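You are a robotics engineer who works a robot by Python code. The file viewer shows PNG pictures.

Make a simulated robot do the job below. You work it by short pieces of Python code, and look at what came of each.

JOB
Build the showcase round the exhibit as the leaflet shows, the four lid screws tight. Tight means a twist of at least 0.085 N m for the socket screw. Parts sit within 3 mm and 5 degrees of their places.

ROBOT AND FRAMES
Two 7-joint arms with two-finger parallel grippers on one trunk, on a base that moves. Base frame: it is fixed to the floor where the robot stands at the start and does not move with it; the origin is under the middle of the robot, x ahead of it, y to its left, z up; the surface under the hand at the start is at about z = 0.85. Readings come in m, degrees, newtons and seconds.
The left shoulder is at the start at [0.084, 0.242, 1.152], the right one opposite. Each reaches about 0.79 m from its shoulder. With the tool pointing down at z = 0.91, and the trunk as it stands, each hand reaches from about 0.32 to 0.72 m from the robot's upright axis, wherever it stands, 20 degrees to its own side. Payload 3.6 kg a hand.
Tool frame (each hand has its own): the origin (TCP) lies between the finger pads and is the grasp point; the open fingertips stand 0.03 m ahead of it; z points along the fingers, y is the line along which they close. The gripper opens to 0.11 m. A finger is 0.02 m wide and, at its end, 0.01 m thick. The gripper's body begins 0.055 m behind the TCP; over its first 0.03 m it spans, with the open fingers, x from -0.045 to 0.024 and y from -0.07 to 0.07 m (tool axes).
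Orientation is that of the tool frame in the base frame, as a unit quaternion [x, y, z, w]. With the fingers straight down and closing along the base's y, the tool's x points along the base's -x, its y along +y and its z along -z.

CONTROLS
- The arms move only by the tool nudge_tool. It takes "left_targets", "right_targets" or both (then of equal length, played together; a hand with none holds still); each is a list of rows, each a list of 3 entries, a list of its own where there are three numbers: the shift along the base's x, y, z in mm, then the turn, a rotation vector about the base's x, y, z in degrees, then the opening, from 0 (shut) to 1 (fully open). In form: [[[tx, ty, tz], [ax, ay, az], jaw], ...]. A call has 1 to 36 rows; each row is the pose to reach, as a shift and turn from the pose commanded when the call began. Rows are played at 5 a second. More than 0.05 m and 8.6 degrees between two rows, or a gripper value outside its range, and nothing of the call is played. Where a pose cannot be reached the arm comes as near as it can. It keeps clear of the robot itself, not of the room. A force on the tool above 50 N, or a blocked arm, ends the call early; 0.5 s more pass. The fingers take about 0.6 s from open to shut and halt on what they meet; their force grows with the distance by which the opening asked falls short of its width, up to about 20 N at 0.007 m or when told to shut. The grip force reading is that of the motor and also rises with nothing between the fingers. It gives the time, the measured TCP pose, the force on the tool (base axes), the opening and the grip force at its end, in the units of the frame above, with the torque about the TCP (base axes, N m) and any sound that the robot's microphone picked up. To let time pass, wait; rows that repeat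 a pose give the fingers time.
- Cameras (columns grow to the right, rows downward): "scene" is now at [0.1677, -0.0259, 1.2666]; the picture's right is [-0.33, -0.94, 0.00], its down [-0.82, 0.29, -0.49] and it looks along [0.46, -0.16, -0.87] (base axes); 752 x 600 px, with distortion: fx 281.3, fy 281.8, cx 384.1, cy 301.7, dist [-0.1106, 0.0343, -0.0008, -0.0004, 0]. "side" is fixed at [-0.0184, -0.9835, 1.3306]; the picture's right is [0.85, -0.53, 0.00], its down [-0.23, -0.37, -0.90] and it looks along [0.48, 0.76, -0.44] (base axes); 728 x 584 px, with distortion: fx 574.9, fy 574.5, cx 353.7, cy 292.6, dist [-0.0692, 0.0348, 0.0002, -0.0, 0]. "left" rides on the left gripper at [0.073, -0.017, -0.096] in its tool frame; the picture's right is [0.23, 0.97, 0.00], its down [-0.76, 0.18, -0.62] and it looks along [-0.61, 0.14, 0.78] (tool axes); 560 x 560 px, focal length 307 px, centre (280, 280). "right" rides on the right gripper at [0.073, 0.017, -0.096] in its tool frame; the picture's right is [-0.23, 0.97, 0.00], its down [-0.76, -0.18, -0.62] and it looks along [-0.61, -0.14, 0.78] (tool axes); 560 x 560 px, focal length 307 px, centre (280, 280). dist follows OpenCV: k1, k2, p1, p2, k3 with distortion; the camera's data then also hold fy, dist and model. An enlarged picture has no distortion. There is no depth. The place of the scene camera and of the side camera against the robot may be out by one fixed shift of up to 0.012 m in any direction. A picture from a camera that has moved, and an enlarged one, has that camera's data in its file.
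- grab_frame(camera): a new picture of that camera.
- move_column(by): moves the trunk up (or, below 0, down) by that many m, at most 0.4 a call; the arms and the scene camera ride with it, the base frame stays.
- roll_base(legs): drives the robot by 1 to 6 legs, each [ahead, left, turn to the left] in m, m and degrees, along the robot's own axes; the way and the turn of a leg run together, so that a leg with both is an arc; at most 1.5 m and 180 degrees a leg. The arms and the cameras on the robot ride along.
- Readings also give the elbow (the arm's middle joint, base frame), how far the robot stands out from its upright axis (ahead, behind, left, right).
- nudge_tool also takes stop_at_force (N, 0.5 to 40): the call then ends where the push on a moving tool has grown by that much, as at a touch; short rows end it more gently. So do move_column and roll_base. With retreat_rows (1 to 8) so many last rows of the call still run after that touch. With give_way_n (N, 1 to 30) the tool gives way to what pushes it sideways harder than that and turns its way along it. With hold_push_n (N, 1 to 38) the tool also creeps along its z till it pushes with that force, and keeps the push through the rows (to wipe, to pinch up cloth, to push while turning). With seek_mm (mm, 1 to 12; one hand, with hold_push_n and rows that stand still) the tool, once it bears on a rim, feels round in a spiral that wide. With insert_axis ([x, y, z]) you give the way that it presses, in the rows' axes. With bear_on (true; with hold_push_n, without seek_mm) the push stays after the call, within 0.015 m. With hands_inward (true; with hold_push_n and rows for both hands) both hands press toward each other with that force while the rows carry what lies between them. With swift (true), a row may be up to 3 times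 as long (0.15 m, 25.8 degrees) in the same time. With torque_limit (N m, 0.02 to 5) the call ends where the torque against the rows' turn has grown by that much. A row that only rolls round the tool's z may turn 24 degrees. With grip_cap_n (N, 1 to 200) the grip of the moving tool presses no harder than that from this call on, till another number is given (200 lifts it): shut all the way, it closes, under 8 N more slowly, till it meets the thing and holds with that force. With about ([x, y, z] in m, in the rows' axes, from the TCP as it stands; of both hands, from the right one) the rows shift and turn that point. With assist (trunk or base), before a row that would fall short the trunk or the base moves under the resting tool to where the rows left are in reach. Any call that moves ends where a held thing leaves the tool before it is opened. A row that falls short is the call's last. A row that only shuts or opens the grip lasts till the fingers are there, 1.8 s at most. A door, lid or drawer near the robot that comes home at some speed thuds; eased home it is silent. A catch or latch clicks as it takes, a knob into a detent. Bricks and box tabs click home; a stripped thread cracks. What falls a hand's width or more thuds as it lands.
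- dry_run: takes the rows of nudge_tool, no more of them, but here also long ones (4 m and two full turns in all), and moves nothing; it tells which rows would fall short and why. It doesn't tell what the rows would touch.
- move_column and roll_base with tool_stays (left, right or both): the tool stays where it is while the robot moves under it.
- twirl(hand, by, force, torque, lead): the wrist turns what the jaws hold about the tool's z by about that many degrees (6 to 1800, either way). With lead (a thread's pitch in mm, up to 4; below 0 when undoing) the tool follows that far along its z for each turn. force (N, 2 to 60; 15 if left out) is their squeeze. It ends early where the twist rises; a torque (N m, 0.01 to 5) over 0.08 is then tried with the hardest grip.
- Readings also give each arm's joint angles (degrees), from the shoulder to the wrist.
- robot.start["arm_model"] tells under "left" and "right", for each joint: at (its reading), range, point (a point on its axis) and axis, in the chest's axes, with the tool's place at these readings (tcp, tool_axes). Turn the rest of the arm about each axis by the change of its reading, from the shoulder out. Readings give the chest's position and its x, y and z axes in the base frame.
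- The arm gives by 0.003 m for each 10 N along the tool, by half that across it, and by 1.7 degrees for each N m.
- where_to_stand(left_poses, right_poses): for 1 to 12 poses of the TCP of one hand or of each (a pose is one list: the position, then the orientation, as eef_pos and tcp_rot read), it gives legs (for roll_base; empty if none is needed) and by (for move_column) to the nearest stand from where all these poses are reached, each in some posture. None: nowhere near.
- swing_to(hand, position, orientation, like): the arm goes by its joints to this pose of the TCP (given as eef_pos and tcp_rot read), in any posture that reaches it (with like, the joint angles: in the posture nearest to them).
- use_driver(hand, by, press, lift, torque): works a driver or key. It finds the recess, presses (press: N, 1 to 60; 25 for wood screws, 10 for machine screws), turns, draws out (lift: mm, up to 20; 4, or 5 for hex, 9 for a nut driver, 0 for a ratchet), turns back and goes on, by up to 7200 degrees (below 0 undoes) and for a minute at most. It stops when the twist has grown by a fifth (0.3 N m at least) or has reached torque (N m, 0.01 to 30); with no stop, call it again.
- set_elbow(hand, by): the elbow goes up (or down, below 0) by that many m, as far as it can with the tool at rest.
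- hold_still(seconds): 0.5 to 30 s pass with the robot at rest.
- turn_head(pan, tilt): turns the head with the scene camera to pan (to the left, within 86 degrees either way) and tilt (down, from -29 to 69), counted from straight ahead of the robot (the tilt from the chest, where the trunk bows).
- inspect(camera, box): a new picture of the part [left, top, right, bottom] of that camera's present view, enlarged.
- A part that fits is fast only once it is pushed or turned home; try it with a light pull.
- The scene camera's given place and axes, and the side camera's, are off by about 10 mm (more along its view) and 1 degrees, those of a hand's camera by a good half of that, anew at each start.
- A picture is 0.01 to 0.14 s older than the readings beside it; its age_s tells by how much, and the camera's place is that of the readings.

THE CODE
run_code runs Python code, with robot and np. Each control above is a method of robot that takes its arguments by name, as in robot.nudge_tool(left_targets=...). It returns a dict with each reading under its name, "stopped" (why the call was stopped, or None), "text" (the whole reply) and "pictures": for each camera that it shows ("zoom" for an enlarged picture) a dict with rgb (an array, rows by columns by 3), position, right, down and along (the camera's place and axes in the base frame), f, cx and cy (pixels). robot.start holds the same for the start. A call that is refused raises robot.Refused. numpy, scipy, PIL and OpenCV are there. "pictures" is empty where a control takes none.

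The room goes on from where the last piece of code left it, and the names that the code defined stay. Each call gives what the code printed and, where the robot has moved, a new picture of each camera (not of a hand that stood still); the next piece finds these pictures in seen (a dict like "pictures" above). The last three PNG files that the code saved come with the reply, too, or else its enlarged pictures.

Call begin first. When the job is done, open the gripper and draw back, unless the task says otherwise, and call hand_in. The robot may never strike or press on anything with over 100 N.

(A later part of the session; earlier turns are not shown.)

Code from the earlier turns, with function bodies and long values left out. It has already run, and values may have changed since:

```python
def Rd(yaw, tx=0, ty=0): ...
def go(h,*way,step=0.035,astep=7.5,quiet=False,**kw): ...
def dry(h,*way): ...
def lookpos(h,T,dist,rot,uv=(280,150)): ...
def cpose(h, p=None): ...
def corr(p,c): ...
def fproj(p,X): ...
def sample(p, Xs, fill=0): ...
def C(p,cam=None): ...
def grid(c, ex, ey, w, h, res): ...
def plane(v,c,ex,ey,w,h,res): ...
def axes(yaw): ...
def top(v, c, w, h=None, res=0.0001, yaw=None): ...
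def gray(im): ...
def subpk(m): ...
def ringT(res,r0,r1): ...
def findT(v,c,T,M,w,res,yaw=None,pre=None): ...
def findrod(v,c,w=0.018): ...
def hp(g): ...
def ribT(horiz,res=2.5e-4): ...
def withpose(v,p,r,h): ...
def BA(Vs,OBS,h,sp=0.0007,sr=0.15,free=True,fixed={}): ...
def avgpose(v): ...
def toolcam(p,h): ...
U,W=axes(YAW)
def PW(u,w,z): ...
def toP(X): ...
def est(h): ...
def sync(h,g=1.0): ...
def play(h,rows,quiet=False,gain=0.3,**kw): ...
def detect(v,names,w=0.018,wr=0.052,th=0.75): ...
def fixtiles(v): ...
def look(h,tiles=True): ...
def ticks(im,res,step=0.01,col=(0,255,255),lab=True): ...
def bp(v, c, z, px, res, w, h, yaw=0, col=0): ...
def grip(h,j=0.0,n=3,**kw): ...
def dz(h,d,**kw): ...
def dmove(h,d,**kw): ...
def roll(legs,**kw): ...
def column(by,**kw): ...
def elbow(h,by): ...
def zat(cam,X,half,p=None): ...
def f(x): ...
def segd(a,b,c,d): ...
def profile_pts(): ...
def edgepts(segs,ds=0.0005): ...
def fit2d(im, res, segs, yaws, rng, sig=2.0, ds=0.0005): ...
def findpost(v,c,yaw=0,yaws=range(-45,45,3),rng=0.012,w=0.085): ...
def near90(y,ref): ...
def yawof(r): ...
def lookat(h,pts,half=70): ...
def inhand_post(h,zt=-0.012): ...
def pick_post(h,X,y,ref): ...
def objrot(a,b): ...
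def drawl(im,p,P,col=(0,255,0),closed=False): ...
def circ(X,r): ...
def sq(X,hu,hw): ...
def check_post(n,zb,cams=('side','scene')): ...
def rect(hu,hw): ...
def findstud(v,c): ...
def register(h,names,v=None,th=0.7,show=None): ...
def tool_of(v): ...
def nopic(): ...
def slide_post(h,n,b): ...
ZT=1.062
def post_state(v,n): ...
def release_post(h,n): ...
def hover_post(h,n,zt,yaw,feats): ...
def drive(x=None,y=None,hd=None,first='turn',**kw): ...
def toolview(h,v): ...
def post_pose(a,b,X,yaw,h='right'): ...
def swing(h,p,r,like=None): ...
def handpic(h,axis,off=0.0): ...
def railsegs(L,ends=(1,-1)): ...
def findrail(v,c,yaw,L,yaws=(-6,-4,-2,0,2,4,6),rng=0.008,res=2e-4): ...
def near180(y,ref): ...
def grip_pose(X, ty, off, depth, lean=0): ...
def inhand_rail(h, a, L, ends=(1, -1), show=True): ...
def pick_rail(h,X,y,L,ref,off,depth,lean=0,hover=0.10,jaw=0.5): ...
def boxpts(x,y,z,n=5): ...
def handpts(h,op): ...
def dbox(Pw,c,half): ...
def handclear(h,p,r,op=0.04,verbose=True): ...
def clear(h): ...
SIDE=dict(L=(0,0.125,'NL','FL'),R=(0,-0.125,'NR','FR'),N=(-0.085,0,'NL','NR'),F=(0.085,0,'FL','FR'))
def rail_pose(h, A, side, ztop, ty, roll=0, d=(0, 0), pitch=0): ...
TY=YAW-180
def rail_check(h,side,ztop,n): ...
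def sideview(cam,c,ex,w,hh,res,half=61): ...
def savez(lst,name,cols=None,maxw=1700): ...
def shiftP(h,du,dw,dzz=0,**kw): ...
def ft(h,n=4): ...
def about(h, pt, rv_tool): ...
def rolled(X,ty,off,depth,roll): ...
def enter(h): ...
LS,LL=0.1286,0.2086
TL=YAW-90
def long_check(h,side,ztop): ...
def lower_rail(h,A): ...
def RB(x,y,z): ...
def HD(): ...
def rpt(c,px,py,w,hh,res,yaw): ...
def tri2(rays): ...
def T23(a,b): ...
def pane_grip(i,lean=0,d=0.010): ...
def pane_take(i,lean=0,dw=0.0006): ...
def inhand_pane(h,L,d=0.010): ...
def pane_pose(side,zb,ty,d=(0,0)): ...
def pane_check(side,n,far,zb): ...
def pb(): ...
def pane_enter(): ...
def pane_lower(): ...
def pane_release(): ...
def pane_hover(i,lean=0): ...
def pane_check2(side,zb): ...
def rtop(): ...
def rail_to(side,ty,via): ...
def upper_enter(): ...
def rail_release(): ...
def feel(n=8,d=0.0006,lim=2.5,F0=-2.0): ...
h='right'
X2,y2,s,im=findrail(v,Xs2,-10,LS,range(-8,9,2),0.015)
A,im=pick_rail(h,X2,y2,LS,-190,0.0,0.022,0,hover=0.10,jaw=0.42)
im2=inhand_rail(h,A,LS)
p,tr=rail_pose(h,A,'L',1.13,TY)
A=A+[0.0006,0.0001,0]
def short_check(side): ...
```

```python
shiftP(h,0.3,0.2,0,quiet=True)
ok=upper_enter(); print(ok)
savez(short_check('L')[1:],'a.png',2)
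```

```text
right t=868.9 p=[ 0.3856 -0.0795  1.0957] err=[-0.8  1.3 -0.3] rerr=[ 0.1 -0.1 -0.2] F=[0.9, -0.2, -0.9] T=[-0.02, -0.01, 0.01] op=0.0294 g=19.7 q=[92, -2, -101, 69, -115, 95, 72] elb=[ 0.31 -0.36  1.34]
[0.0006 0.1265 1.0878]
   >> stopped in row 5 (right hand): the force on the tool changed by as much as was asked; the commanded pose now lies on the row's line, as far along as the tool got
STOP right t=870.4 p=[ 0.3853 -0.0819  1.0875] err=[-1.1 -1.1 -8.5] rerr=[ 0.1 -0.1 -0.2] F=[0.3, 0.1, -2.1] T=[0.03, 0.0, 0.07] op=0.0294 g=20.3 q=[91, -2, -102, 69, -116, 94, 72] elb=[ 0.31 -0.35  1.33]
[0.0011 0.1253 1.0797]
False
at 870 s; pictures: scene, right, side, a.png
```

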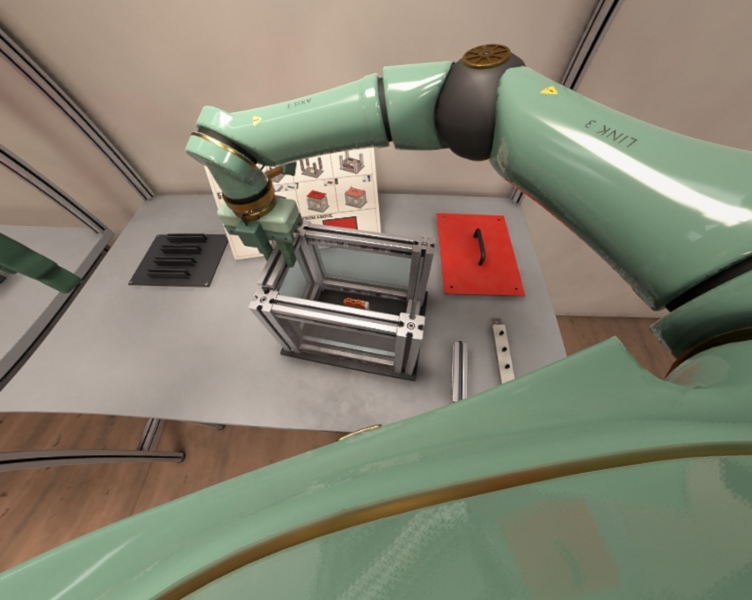

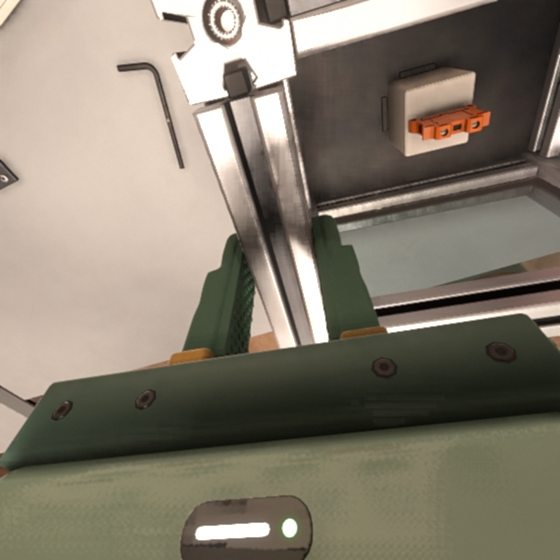

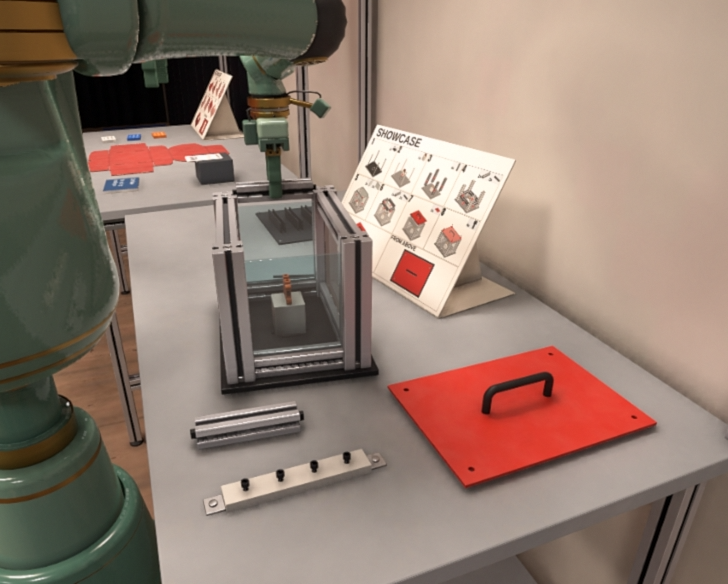

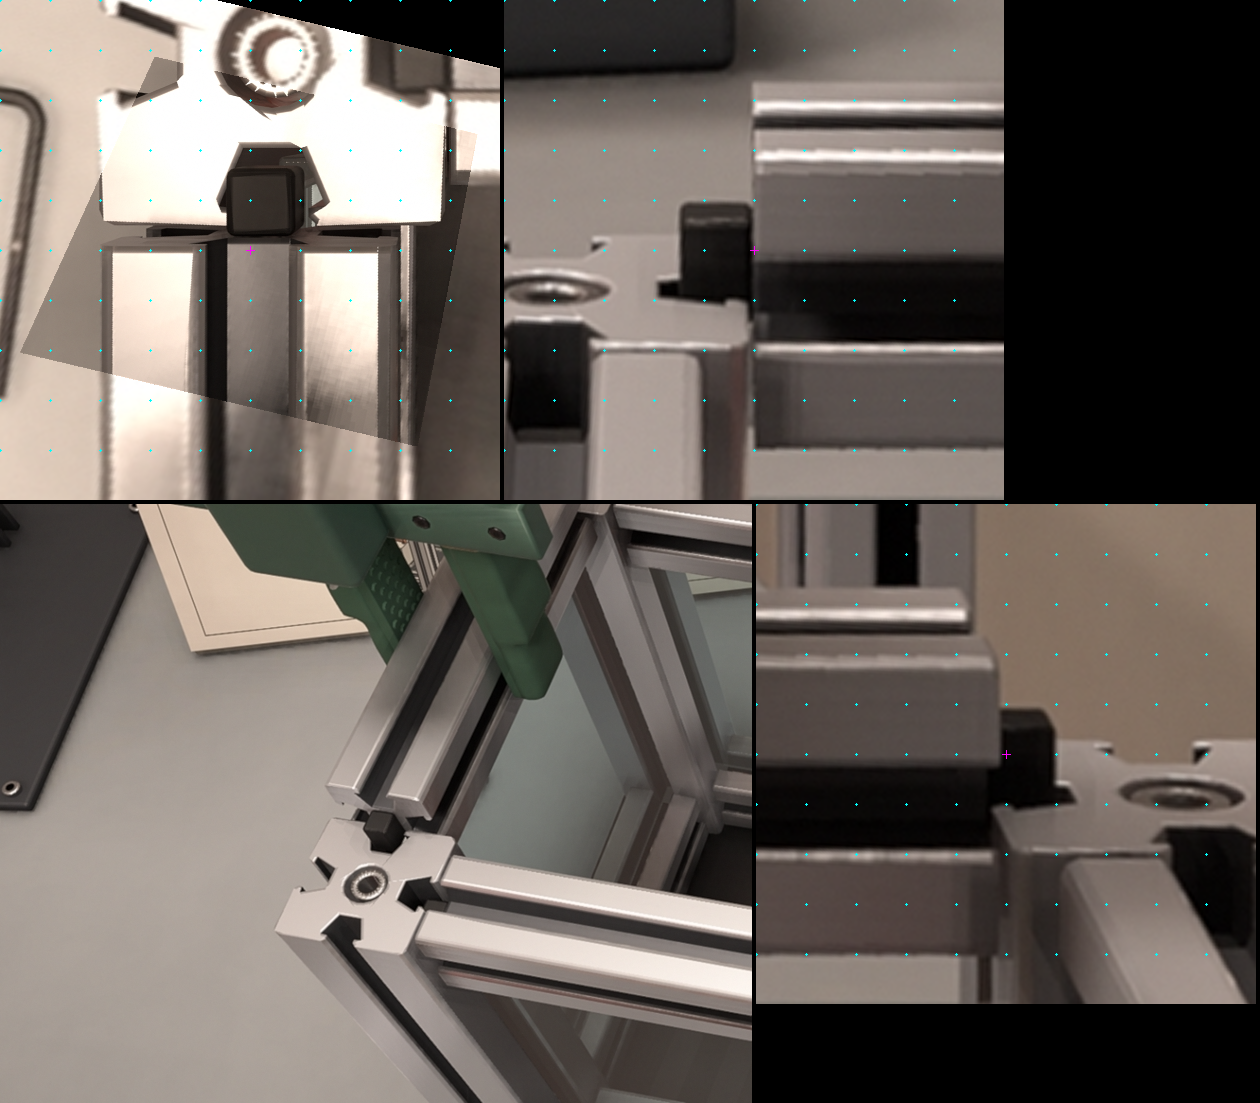

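```python
ok=feel(5,0.0012,2.5,-1.3)
if ok:
    r=dz(h,1.057-rtop()[2],step=0.001,stop_at_force=4,gain=0); print(rtop())
savez(short_check('L')[1:],'a.png',2)
```

```text
[0.0004 0.1262 1.078 ] [ 0.5 -0.6 -1. ] [0.006 0.029 0.065]
[0.0009 0.1251 1.077 ] [ 0.1 -0.9 -1.1] [-0.031  0.042  0.065]
[0.0002 0.1257 1.0754] [ 0.2 -0.7 -1. ] [-0.006  0.003  0.03 ]
[0.0008 0.1257 1.0742] [-0.1 -1.5 -1.1] [-0.032 -0.001  0.025]
[0.0006 0.1258 1.073 ] [ 0.1 -0.9 -1. ] [-0.029  0.006  0.04 ]
   >> stopped in row 15 (right hand): the force on the tool changed by as much as was asked; the commanded pose now lies on the row's line, as far along as the tool got
STOP right t=881.5 p=[ 0.3856 -0.0808  1.0688] err=[ -0.2   0.8 -12.9] rerr=[-0.   0.1  0.1] F=[-0.3, -0.9, -0.9] T=[0.02, 0.02, 0.05] op=0.0294 g=19.5 q=[89, -2, -102, 68, -116, 92, 73] elb=[ 0.31 -0.35  1.32]
[0.0012 0.1257 1.0612]
at 882 s; pictures: scene, right, side, a.png
```

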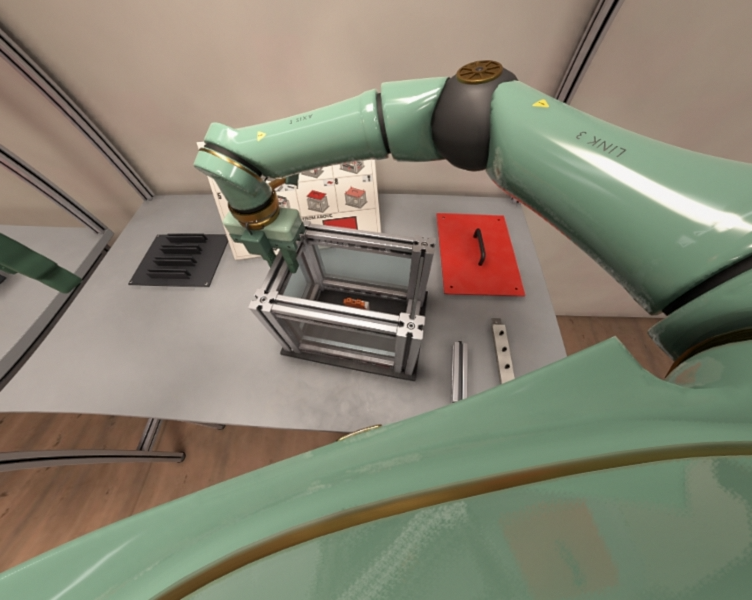

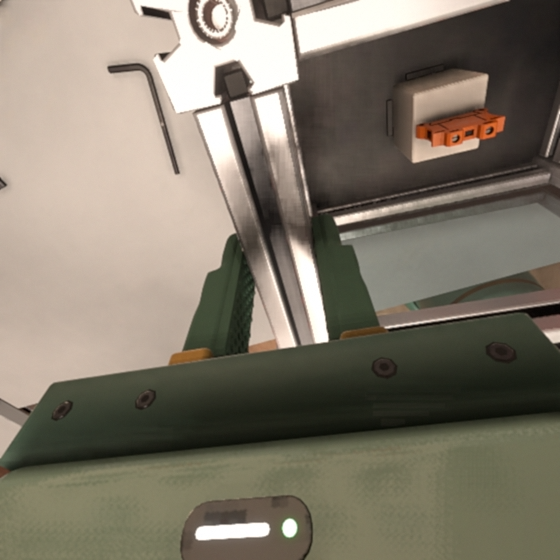

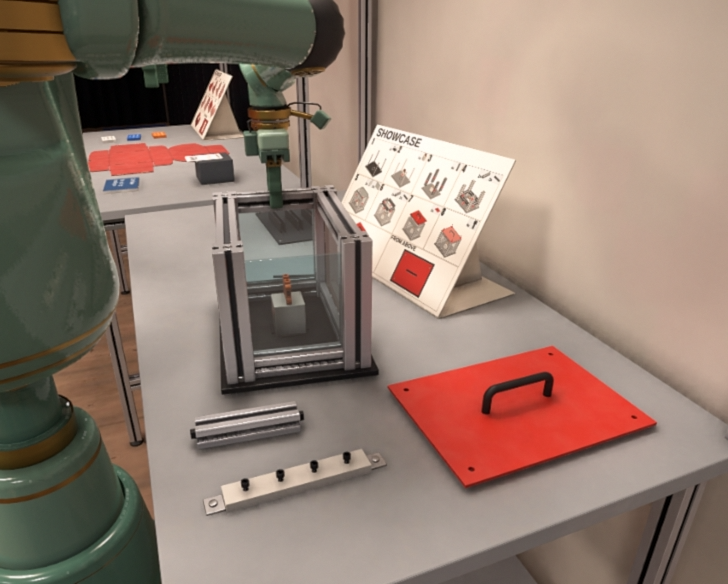

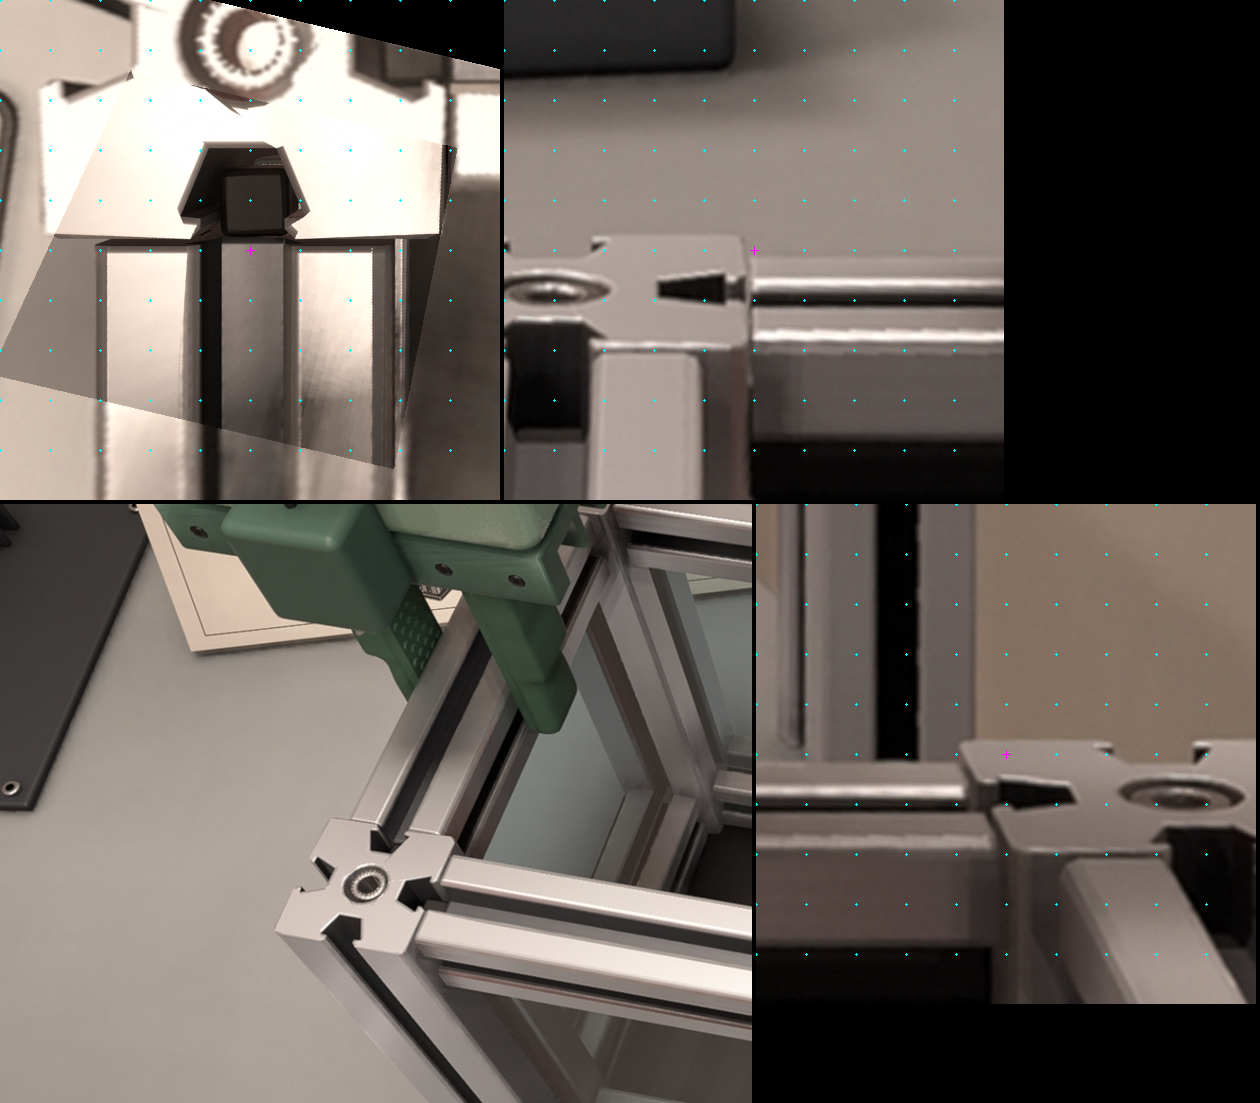

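```python
assert rail_release()
r=go(h,(np.array([0.37,-0.46,1.16]),Rd(-194)))
drive(-0.135,-0.20,10,first='move')
Xs1=np.array([0.19,-0.40,0.88])
p,tr,ln=grip_pose(Xs1,-194,0,0.022,0)
print(handclear(h,p,tr,0.046))
r=go(h,(p+[0.02,-0.03,0.24],tr,0.42),(p+[0.0,-0.012,0.11],),step=0.025); assert not r['bad']
dz(h,0,quiet=True); v=look(h); clear(h)
X2,y2,s,im=findrail(v,Xs1,-14,LS,range(-8,9,2),0.015); print(X2,y2,s)
savez([im,ticks(top(v,X2,0.26,0.22,res=3e-4,yaw=y2)[0],3e-4)],'a.png')
```

```text
right t=882.5 p=[ 0.3861 -0.0805  1.0683] err=[ 0.1  0.7 -0.9] rerr=[-0.   0.1 -0. ] F=[0.3, -0.1, -0.1] T=[-0.02, -0.01, -0.04] op=0.0468 g=0.0 q=[89, -2, -102, 67, -116, 92, 73] elb=[ 0.31 -0.35  1.32]
right t=884.5 p=[ 0.3856 -0.0798  1.109 ] err=[-0.4  1.4 -0.2] rerr=[-0.   0.1 -0. ] F=[0.3, -0.5, -0.1] T=[-0.02, -0.02, -0.05] op=0.0468 g=0.1 q=[93, -2, -101, 69, -114, 96, 72] elb=[ 0.31 -0.36  1.35]
right t=885.5 p=[ 0.386  -0.0801  1.1588] err=[ 0.   1.1 -0.4] rerr=[-0. -0. -0.] F=[0.2, 0.2, -0.6] T=[0.01, -0.05, 0.01] op=0.0468 g=0.1 q=[99, -1, -99, 70, -112, 100, 70] elb=[ 0.31 -0.36  1.38]
right t=888.3 p=[ 0.37   -0.4597  1.1604] err=[0.  0.3 0.4] rerr=[ 0.   0.2 -0. ] F=[-0.6, 0.6, -0.1] T=[-0.07, 0.01, -0.02] op=0.0468 g=0.0 q=[109, 67, -109, 118, -117, 101, 43] elb=[ 0.2  -0.7   1.38]
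base [-0.14, -0.204, 10.2] stopped None chest [-0.1203, -0.2013, 1.3485]
{'cam': (np.float64(96.3), 'NR'), 'body': (np.float64(39.9), 'NR'), 'box': (np.float64(76.0), 'NR'), 'ring': (np.float64(60.6), 'NR')}
right t=892.3 p=[ 0.1888 -0.4116  0.9979] err=[-1.2  0.4 -0.1] rerr=[-0.1  0.1 -0.1] F=[0.8, -0.4, 0.3] T=[0.02, 0.03, 0.01] op=0.0468 g=0.0 q=[82, 64, -116, 132, -142, 81, 77] elb=[ 0.14 -0.67  1.31]
clear {'fore': (123.0, 'NR'), 'upper': (336.0, 'NR'), 'cam': (121.4, 'FR'), 'body': (51.6, 'NR'), 'box': (87.4, 'NR'), 'ring': (88.1, 'NR')}
[ 0.1829 -0.4027  0.88  ] -16.925366383780535 0.7256028250564612
at 893 s; pictures: scene, right, left, side, a.png
```

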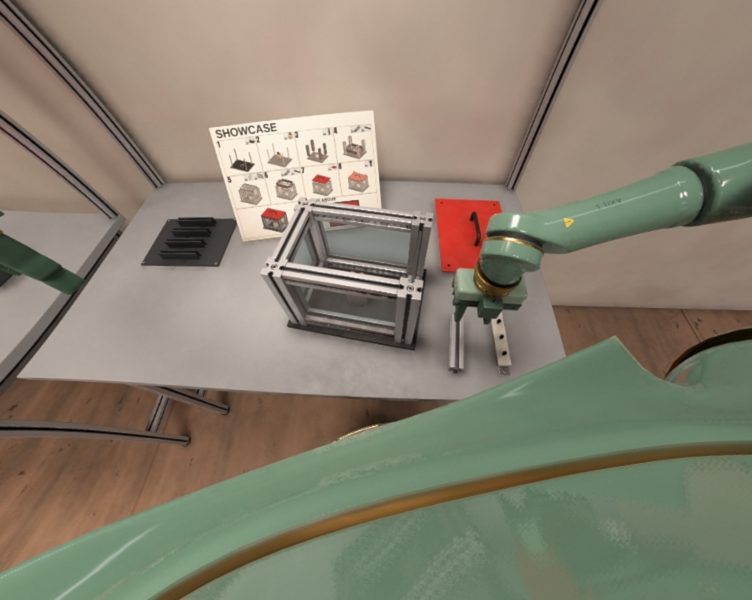

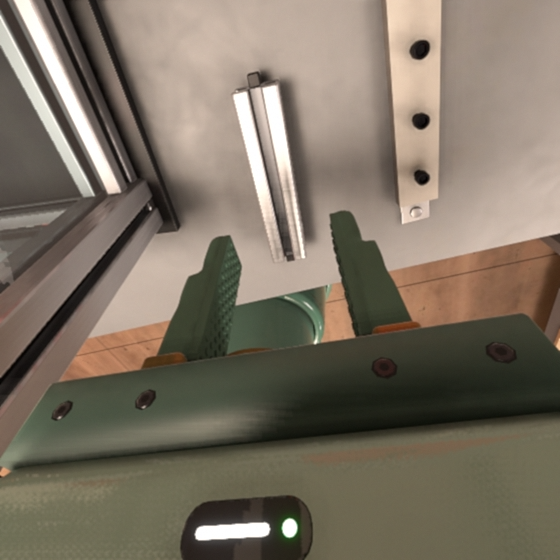

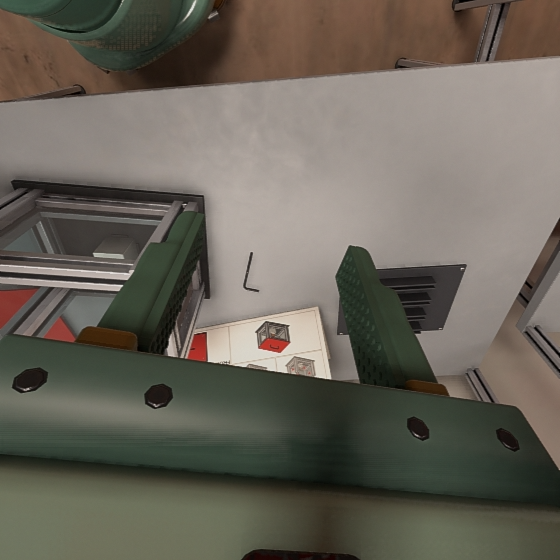

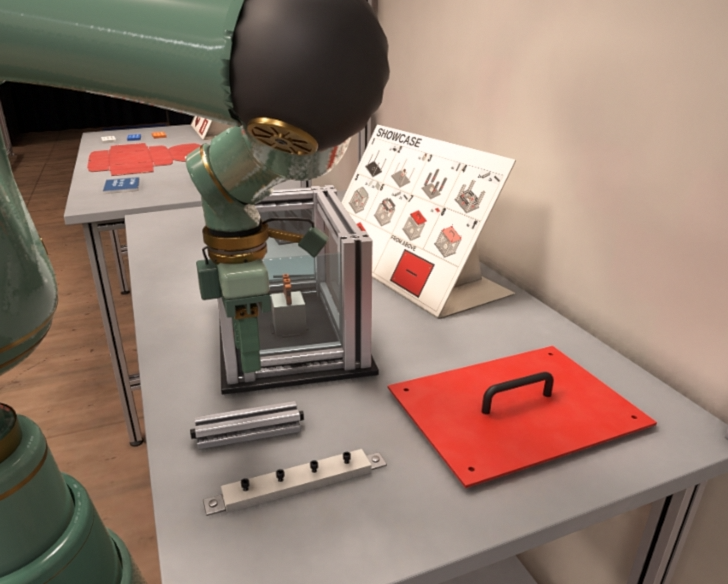

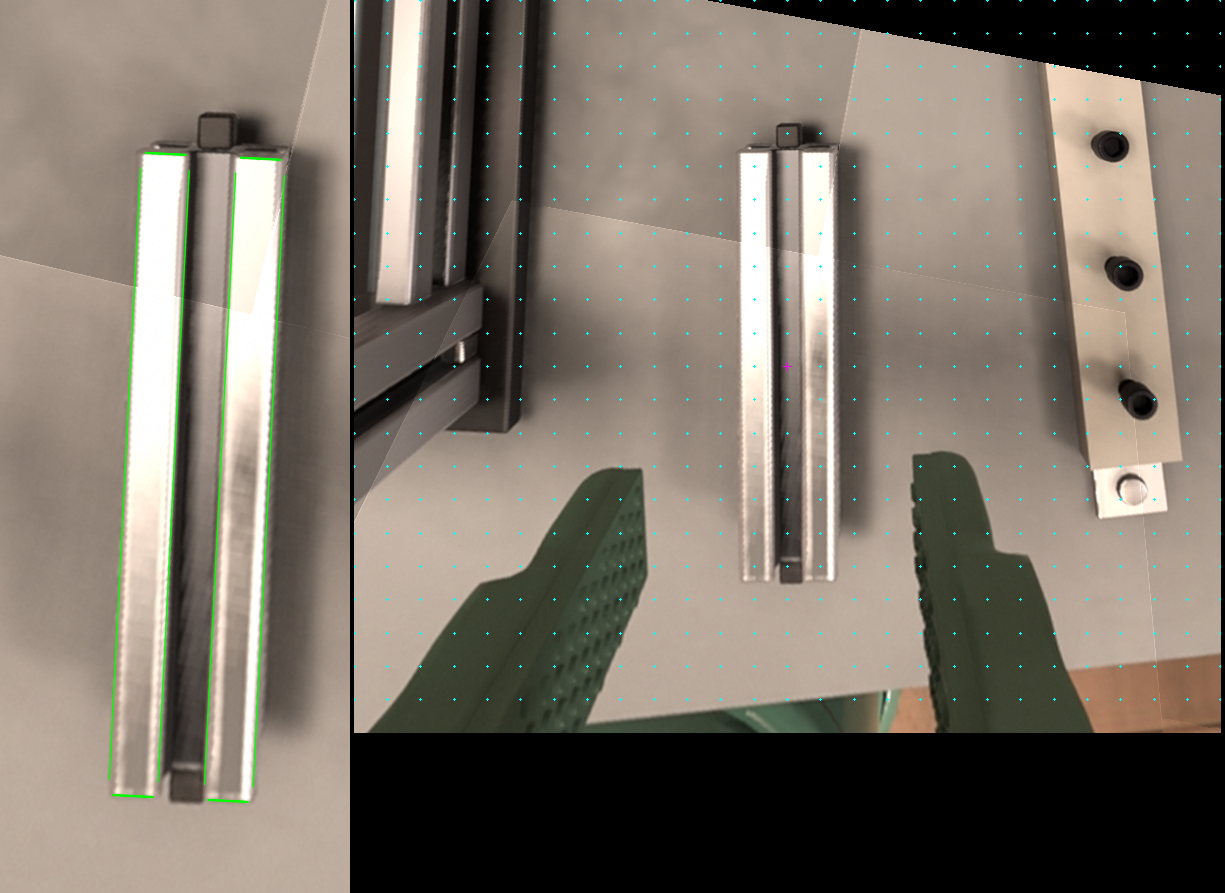

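```python
A,im=pick_rail(h,X2,y2,LS,-197,0.0,0.022,0,hover=0.10,jaw=0.42)
r=dmove(h,[0,-0.012,0.06],step=0.01)
im2=inhand_rail(h,A,LS)
rail_to('R',TY,[(np.array([0.23,-0.45,1.14]),)])
savez(short_check('R')+[im2[:400]],'a.png',3)
```

```text
right t=893.2 p=[ 0.1933 -0.4071  0.9871] err=[-1.1 -0.9 -0.9] rerr=[0.  0.1 0.2] F=[0.6, -0.7, 1.1] T=[0.01, -0.01, -0.03] op=0.0468 g=0.0 q=[80, 62, -115, 130, -142, 80, 80] elb=[ 0.15 -0.66  1.3 ]
rail [ 0.1826 -0.4038  0.88  ] -16.38 0.73 [-0.3 -1.   0. ]
clear {'fore': (111.0, 'NR'), 'upper': (332.0, 'NR'), 'cam': (115.9, 'FR'), 'body': (46.1, 'NR'), 'box': (79.8, 'NR'), 'ring': (77.4, 'NR')}
right t=896.5 p=[ 0.1819 -0.4032  0.8874] err=[-0.8  0.2 -0.6] rerr=[ 0.   0.1 -0.3] F=[0.6, 0.4, 0.6] T=[0.02, 0.03, 0.0] op=0.0468 g=0.1 q=[68, 54, -119, 117, -150, 67, 89] elb=[ 0.16 -0.63  1.25]
right t=897.5 p=[ 0.1822 -0.403   0.8878] err=[-0.4  0.5 -0. ] rerr=[ 0.1 -0.3  0.1] F=[-0.5, -0.5, 1.1] T=[0.03, 0.09, 0.02] op=0.0293 g=20.1 q=[68, 54, -119, 117, -150, 67, 88] elb=[ 0.16 -0.63  1.25]
rail top middle in the tool [0.0002 0.     0.0079]
right t=898.8 p=[ 0.1829 -0.4031  0.9082] err=[0.3 0.4 0.4] rerr=[ 0.1 -0.3  0.1] F=[1.3, -0.3, -0.3] T=[-0.01, 0.02, 0.01] op=0.0293 g=20.3 q=[70, 55, -119, 120, -149, 70, 87] elb=[ 0.16 -0.64  1.26]
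right t=900.6 p=[ 0.1808 -0.4148  0.9678] err=[-2.1  0.6 -0. ] rerr=[ 0.1 -0.2  0.1] F=[1.1, -0.4, -0.7] T=[0.0, 0.01, 0.04] op=0.0293 g=20.1 q=[80, 62, -119, 130, -145, 76, 82] elb=[ 0.15 -0.66  1.29]
right t=904.0 p=[ 0.3008 -0.3173  1.138 ] err=[ 0.2 -0.3  0.1] rerr=[-0.2  0.2  0.1] F=[0.0, -0.2, -0.6] T=[-0.03, -0.02, 0.02] op=0.0293 g=19.7 q=[100, 45, -102, 113, -118, 98, 68] elb=[ 0.21 -0.59  1.37]
right t=906.7 p=[ 0.3002 -0.3159  1.1053] err=[-0.4  1.1  0.9] rerr=[ 0.3 -0.1 -0.2] F=[-0.6, -0.2, -1.6] T=[-0.03, 0.02, 0.0] op=0.0293 g=19.9 q=[96, 44, -105, 113, -120, 93, 71] elb=[ 0.22 -0.59  1.36]
[-0.0003 -0.1242  1.0975]
at 907 s; pictures: scene, right, side, a.png
```

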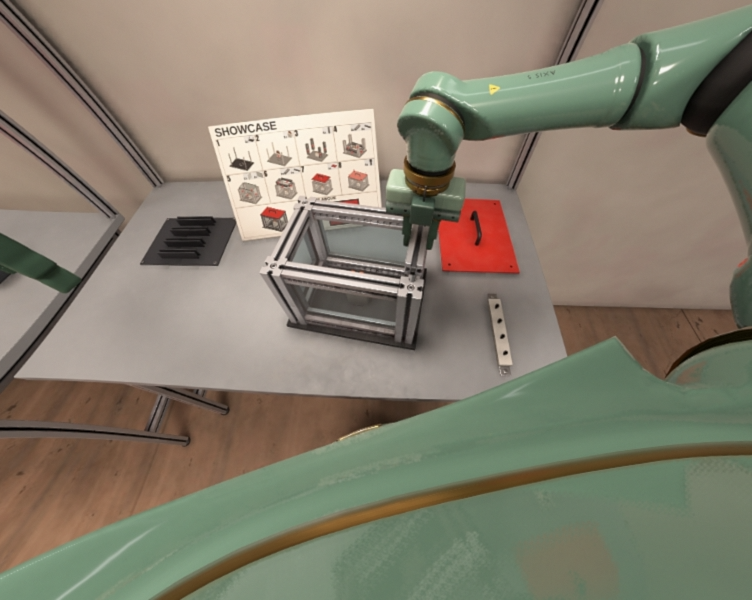

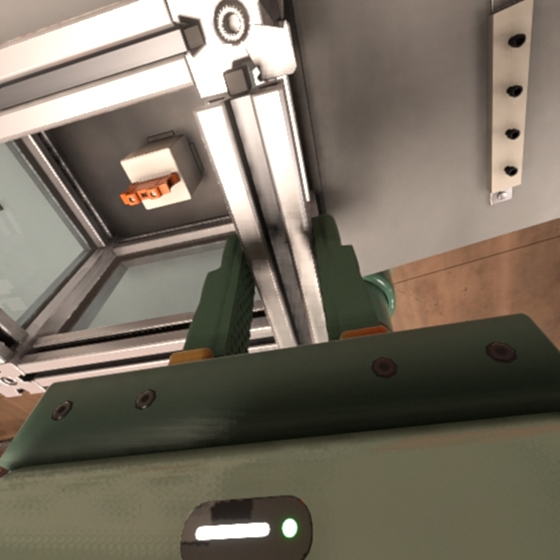

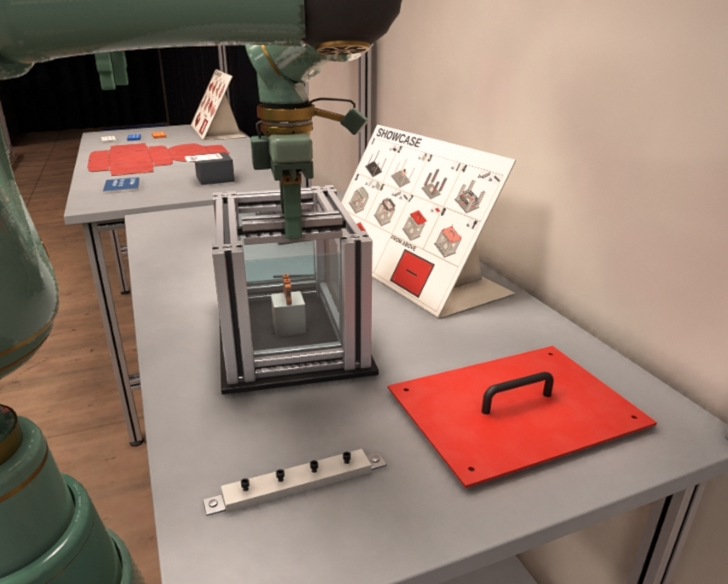

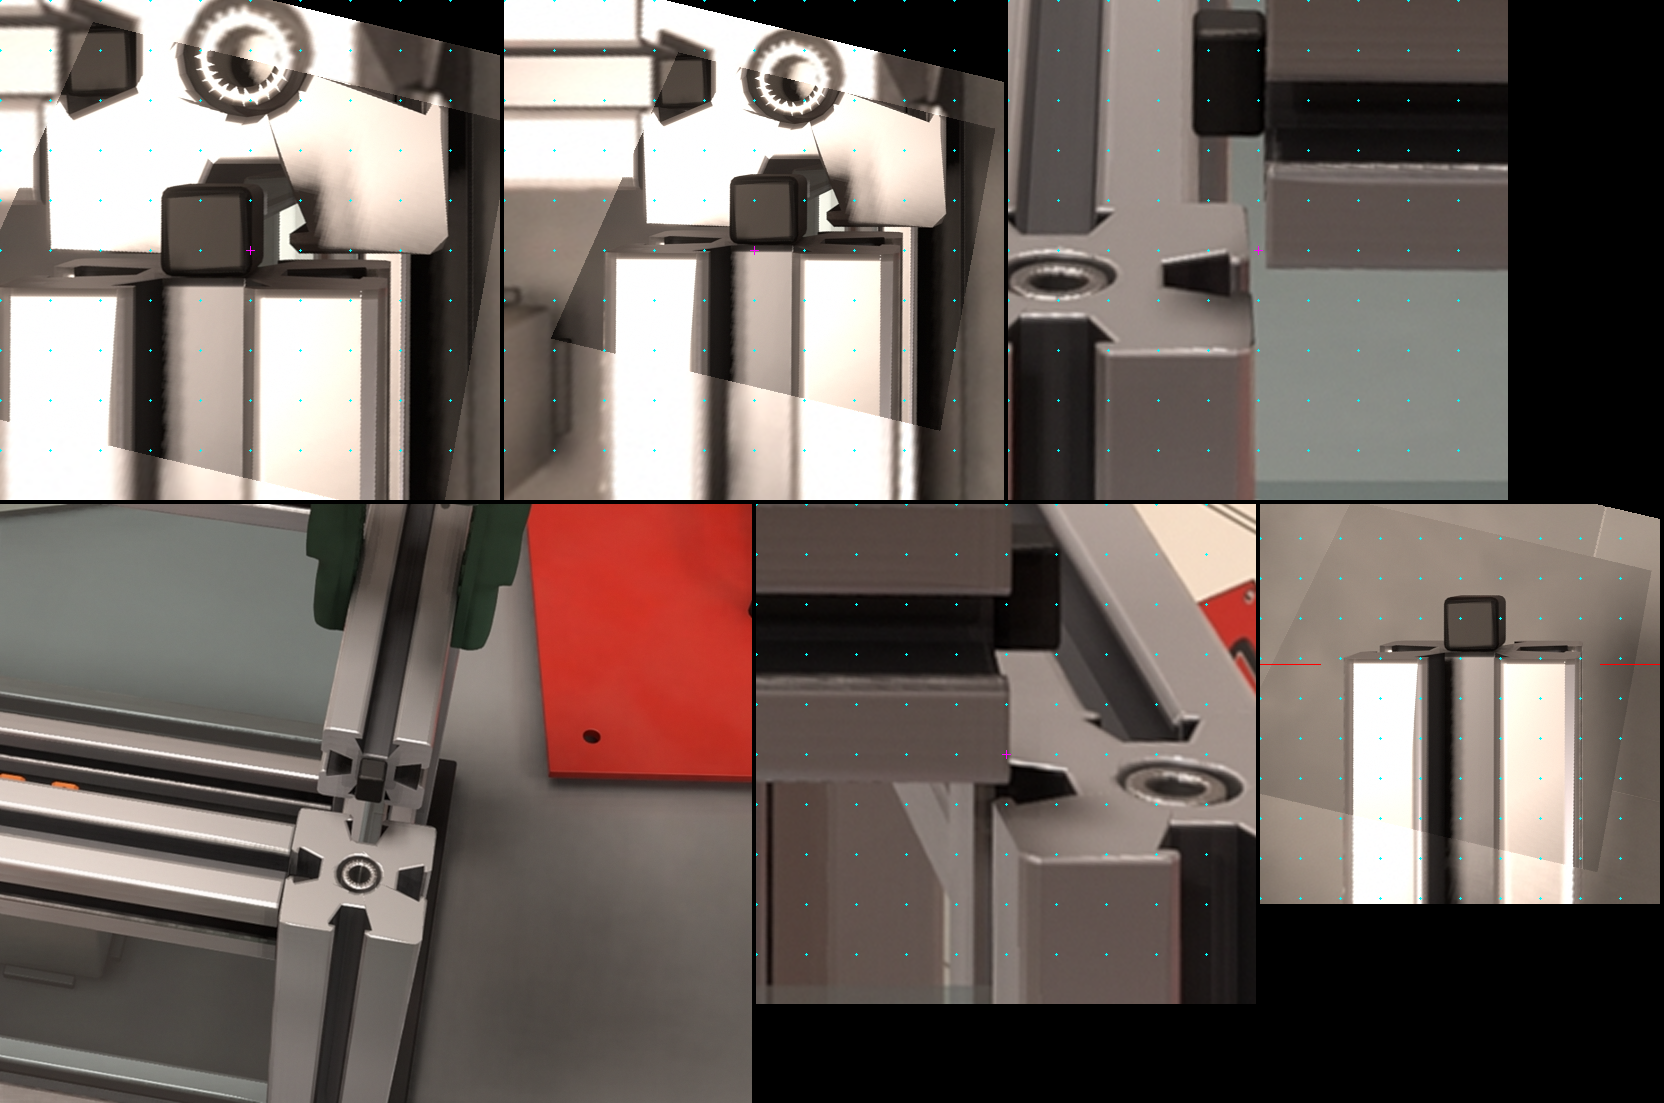

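```python
shiftP(h,-0.7,0.1,-2.0); ims=short_check('R')
ok=upper_enter(); print(ok)
savez(ims[:3]+short_check('R')[2:],'a.png',3)
```

```text
right t=907.2 p=[ 0.3001 -0.3158  1.1019] err=[ 0.1  0.9 -0.5] rerr=[ 0.3 -0.1 -0.1] F=[-0.1, -1.0, -1.0] T=[-0.05, 0.01, 0.0] op=0.0293 g=19.5 q=[96, 44, -105, 113, -120, 92, 71] elb=[ 0.21 -0.59  1.36]
right t=909.1 p=[ 0.2995 -0.3159  1.096 ] err=[-0.5  0.8  0.6] rerr=[ 0.3 -0.1 -0.2] F=[-0.3, -0.1, -1.7] T=[0.02, 0.0, 0.01] op=0.0293 g=19.9 q=[95, 44, -105, 112, -121, 92, 71] elb=[ 0.22 -0.58  1.35]
[-0.0007 -0.1252  1.0878]
right t=910.6 p=[ 0.3011 -0.3164  1.0812] err=[1.1 0.3 0.6] rerr=[ 0.2  0.1 -0.2] F=[0.4, -0.9, -0.6] T=[0.0, 0.01, -0.01] op=0.0293 g=20.0 q=[93, 44, -106, 112, -122, 90, 72] elb=[ 0.22 -0.59  1.34]
[ 0.0004 -0.1244  1.073 ]
   >> stopped in row 14 (right hand): the force on the tool changed by as much as was asked; the commanded pose now lies on the row's line, as far along as the tool got
STOP right t=914.0 p=[ 0.3009 -0.3167  1.069 ] err=[  0.9  -0.  -11.6] rerr=[ 0.2 -0.2 -0.2] F=[0.4, -0.6, -1.1] T=[-0.03, 0.03, 0.03] op=0.0293 g=20.4 q=[92, 44, -106, 111, -123, 89, 73] elb=[ 0.22 -0.58  1.34]
[ 0.001  -0.1245  1.0616]
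True
at 914 s; pictures: scene, right, side, a.png
```

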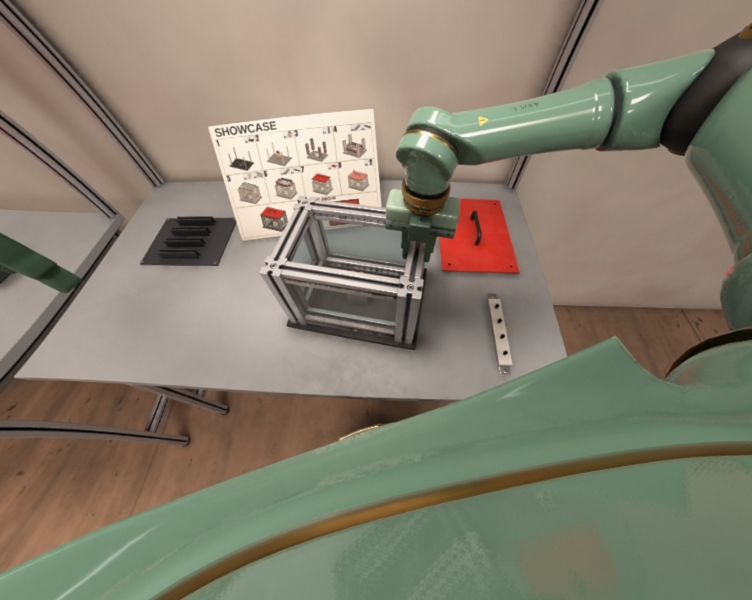

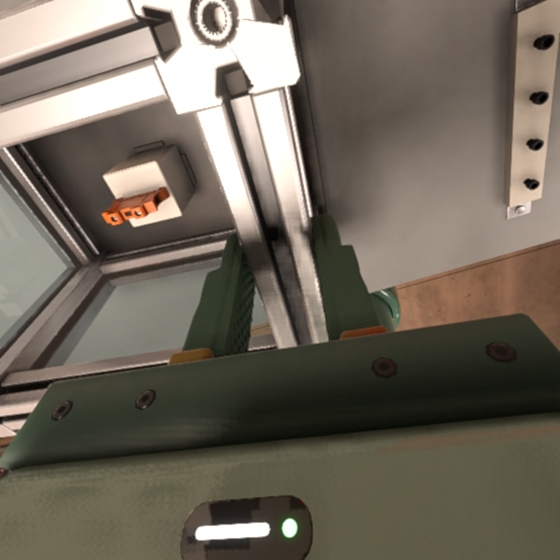

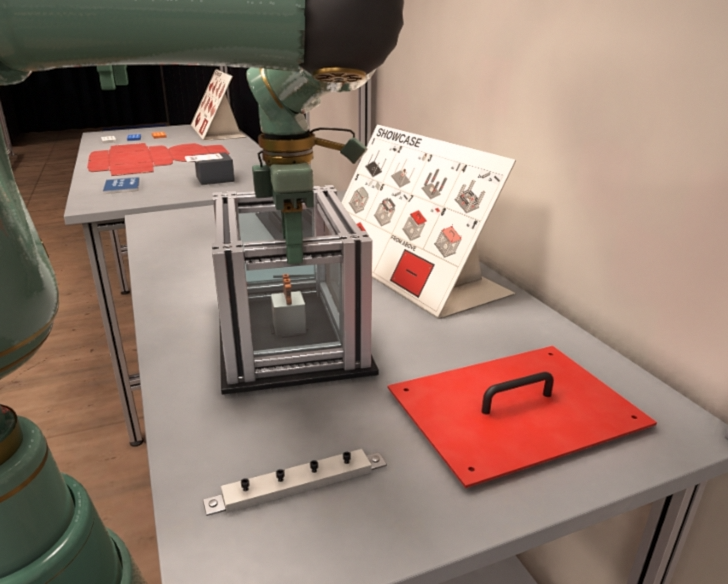

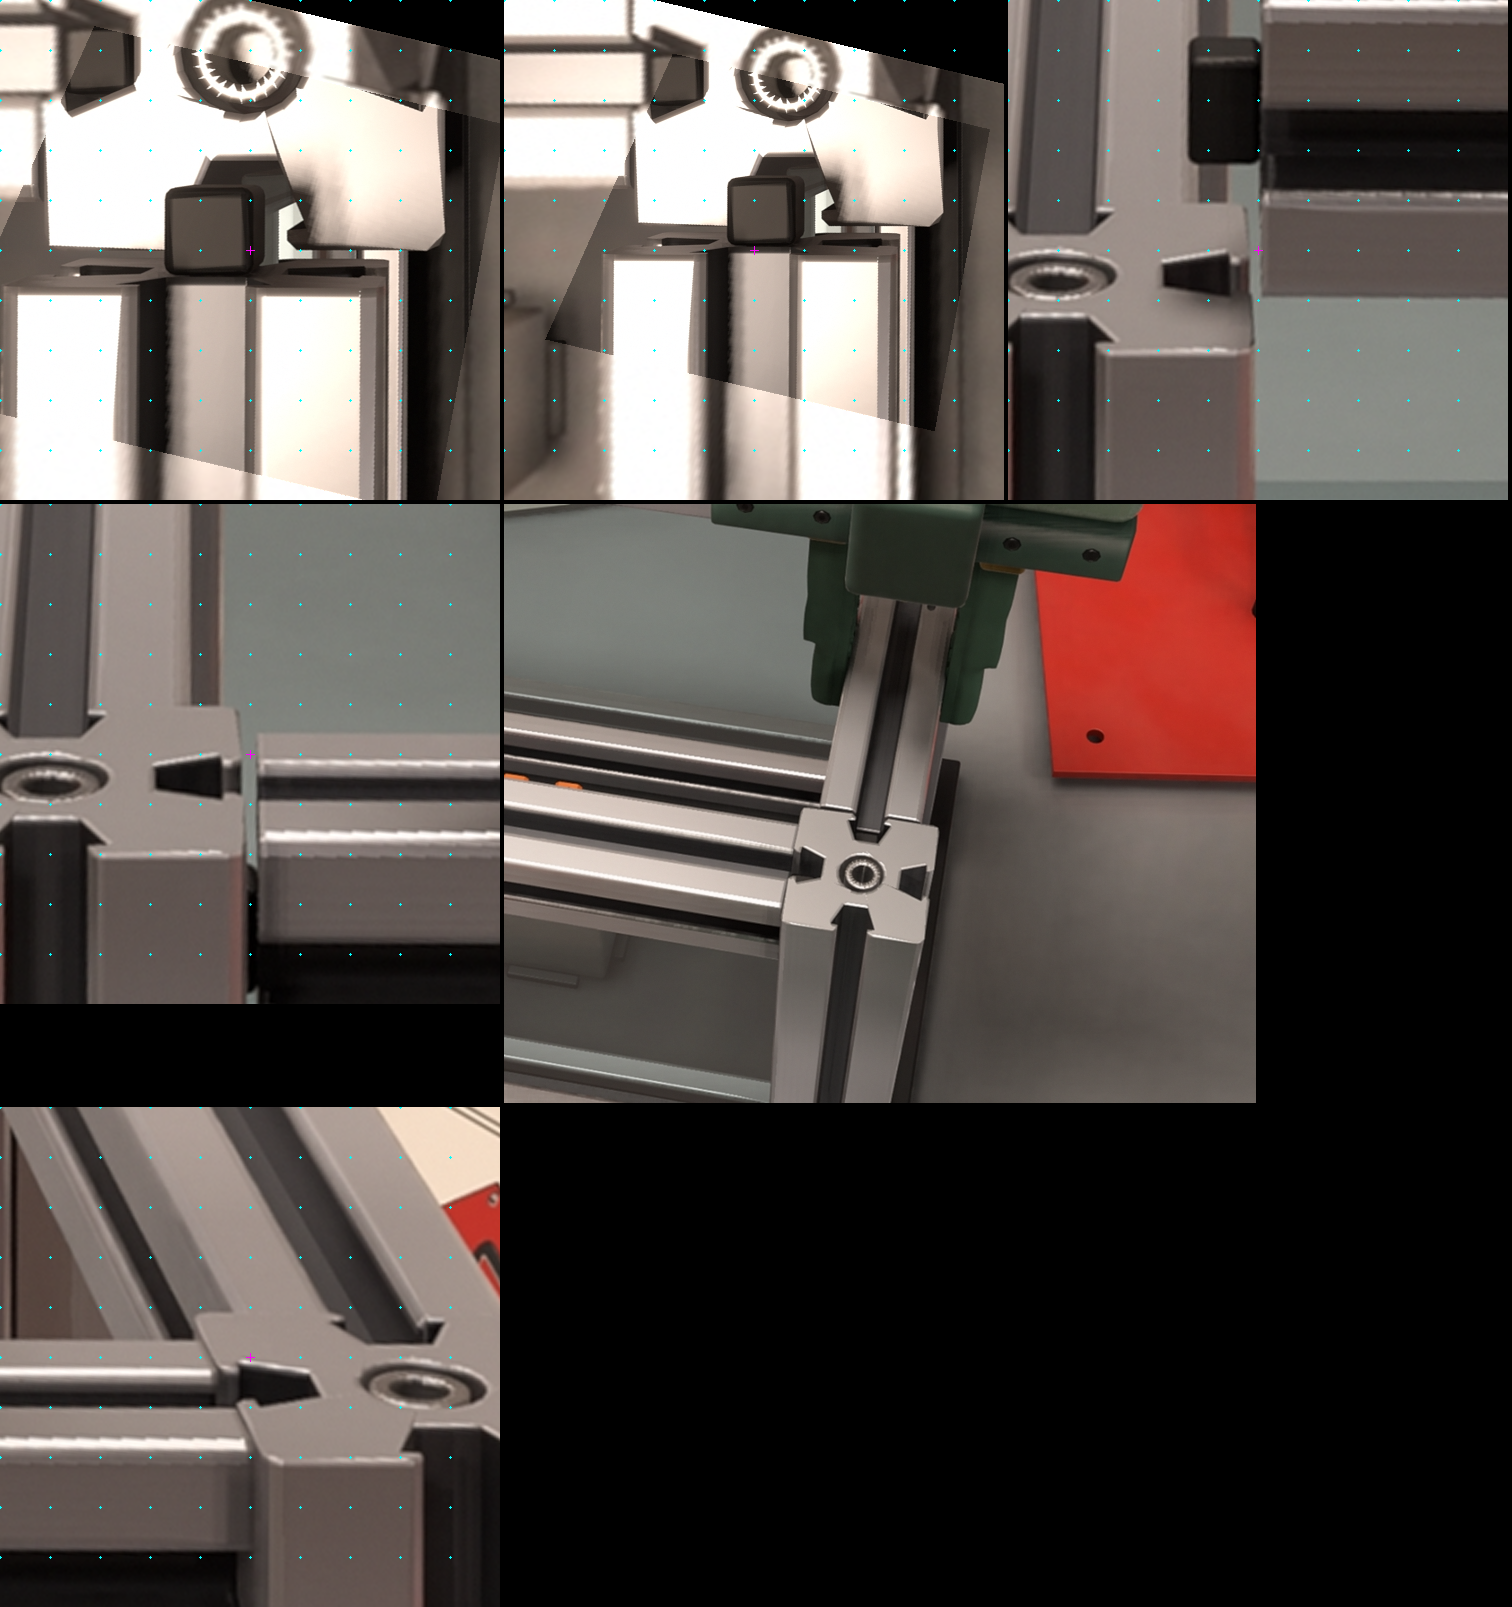

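```python
assert rail_release()
r=go(h,(PW(0.0,0.02,1.22),Rd(TL),0.9)); dz(h,0); vb=look(h)
r=go(h,(PW(0.0,-0.08,1.22),Rd(TL),0.9)); dz(h,0); vc=look(h)
savez([ticks(top(vb,PW(0,0,ZT),0.32,0.24,res=2e-4)[0],2e-4,0.005)],'a.png')
```

```text
right t=915.1 p=[ 0.3006 -0.3162  1.0695] err=[-1.1  0.7  0. ] rerr=[0. 0. 0.] F=[0.0, -0.2, 0.0] T=[-0.03, -0.01, -0.01] op=0.0465 g=0.2 q=[92, 44, -106, 111, -123, 89, 73] elb=[ 0.22 -0.58  1.34]
right t=917.2 p=[ 0.3004 -0.3168  1.1088] err=[-1.3  0.1 -0.7] rerr=[ 0.   0.  -0.1] F=[0.0, -0.6, 0.9] T=[0.03, -0.01, 0.0] op=0.0465 g=0.1 q=[96, 45, -104, 113, -120, 94, 70] elb=[ 0.22 -0.59  1.36]
right t=918.3 p=[ 0.2987 -0.3162  1.1593] err=[-3.   0.7 -0.2] rerr=[0. 0. 0.] F=[-0.1, 0.9, -0.7] T=[0.0, -0.02, 0.05] op=0.0465 g=0.1 q=[102, 45, -102, 114, -116, 99, 68] elb=[ 0.21 -0.59  1.38]
right t=921.5 p=[ 0.3491 -0.1795  1.2197] err=[-0.5  1.  -0.3] rerr=[-0.3  0.1  0.3] F=[0.9, 0.2, 0.5] T=[-0.03, 0.0, 0.0] op=0.0983 g=0.0 q=[110, 17, -104, 84, -103, 100, -28] elb=[ 0.24 -0.45  1.44]
right t=921.7 p=[ 0.3492 -0.1794  1.2196] err=[-0.3  0.9 -0.4] rerr=[-0.2  0.   0.2] F=[0.1, -0.5, -0.7] T=[-0.02, 0.01, -0.01] op=0.0983 g=0.1 q=[110, 17, -104, 84, -103, 100, -28] elb=[ 0.24 -0.45  1.44]
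right t=923.4 p=[ 0.3155 -0.2767  1.2197] err=[-0.4 -2.  -0.3] rerr=[-0.1 -0.1  0.2] F=[0.0, -0.2, 0.6] T=[0.0, 0.0, 0.01] op=0.0983 g=0.1 q=[114, 36, -106, 106, -105, 100, -25] elb=[ 0.22 -0.55  1.44]
right t=923.9 p=[ 0.3154 -0.2769  1.2199] err=[-0.5 -1.5 -0. ] rerr=[-0.1 -0.   0.1] F=[-0.4, -0.4, 0.0] T=[0.01, -0.01, 0.01] op=0.0983 g=0.1 q=[114, 36, -106, 106, -105, 100, -25] elb=[ 0.22 -0.55  1.44]
at 924 s; pictures: scene, right, side, a.png
```

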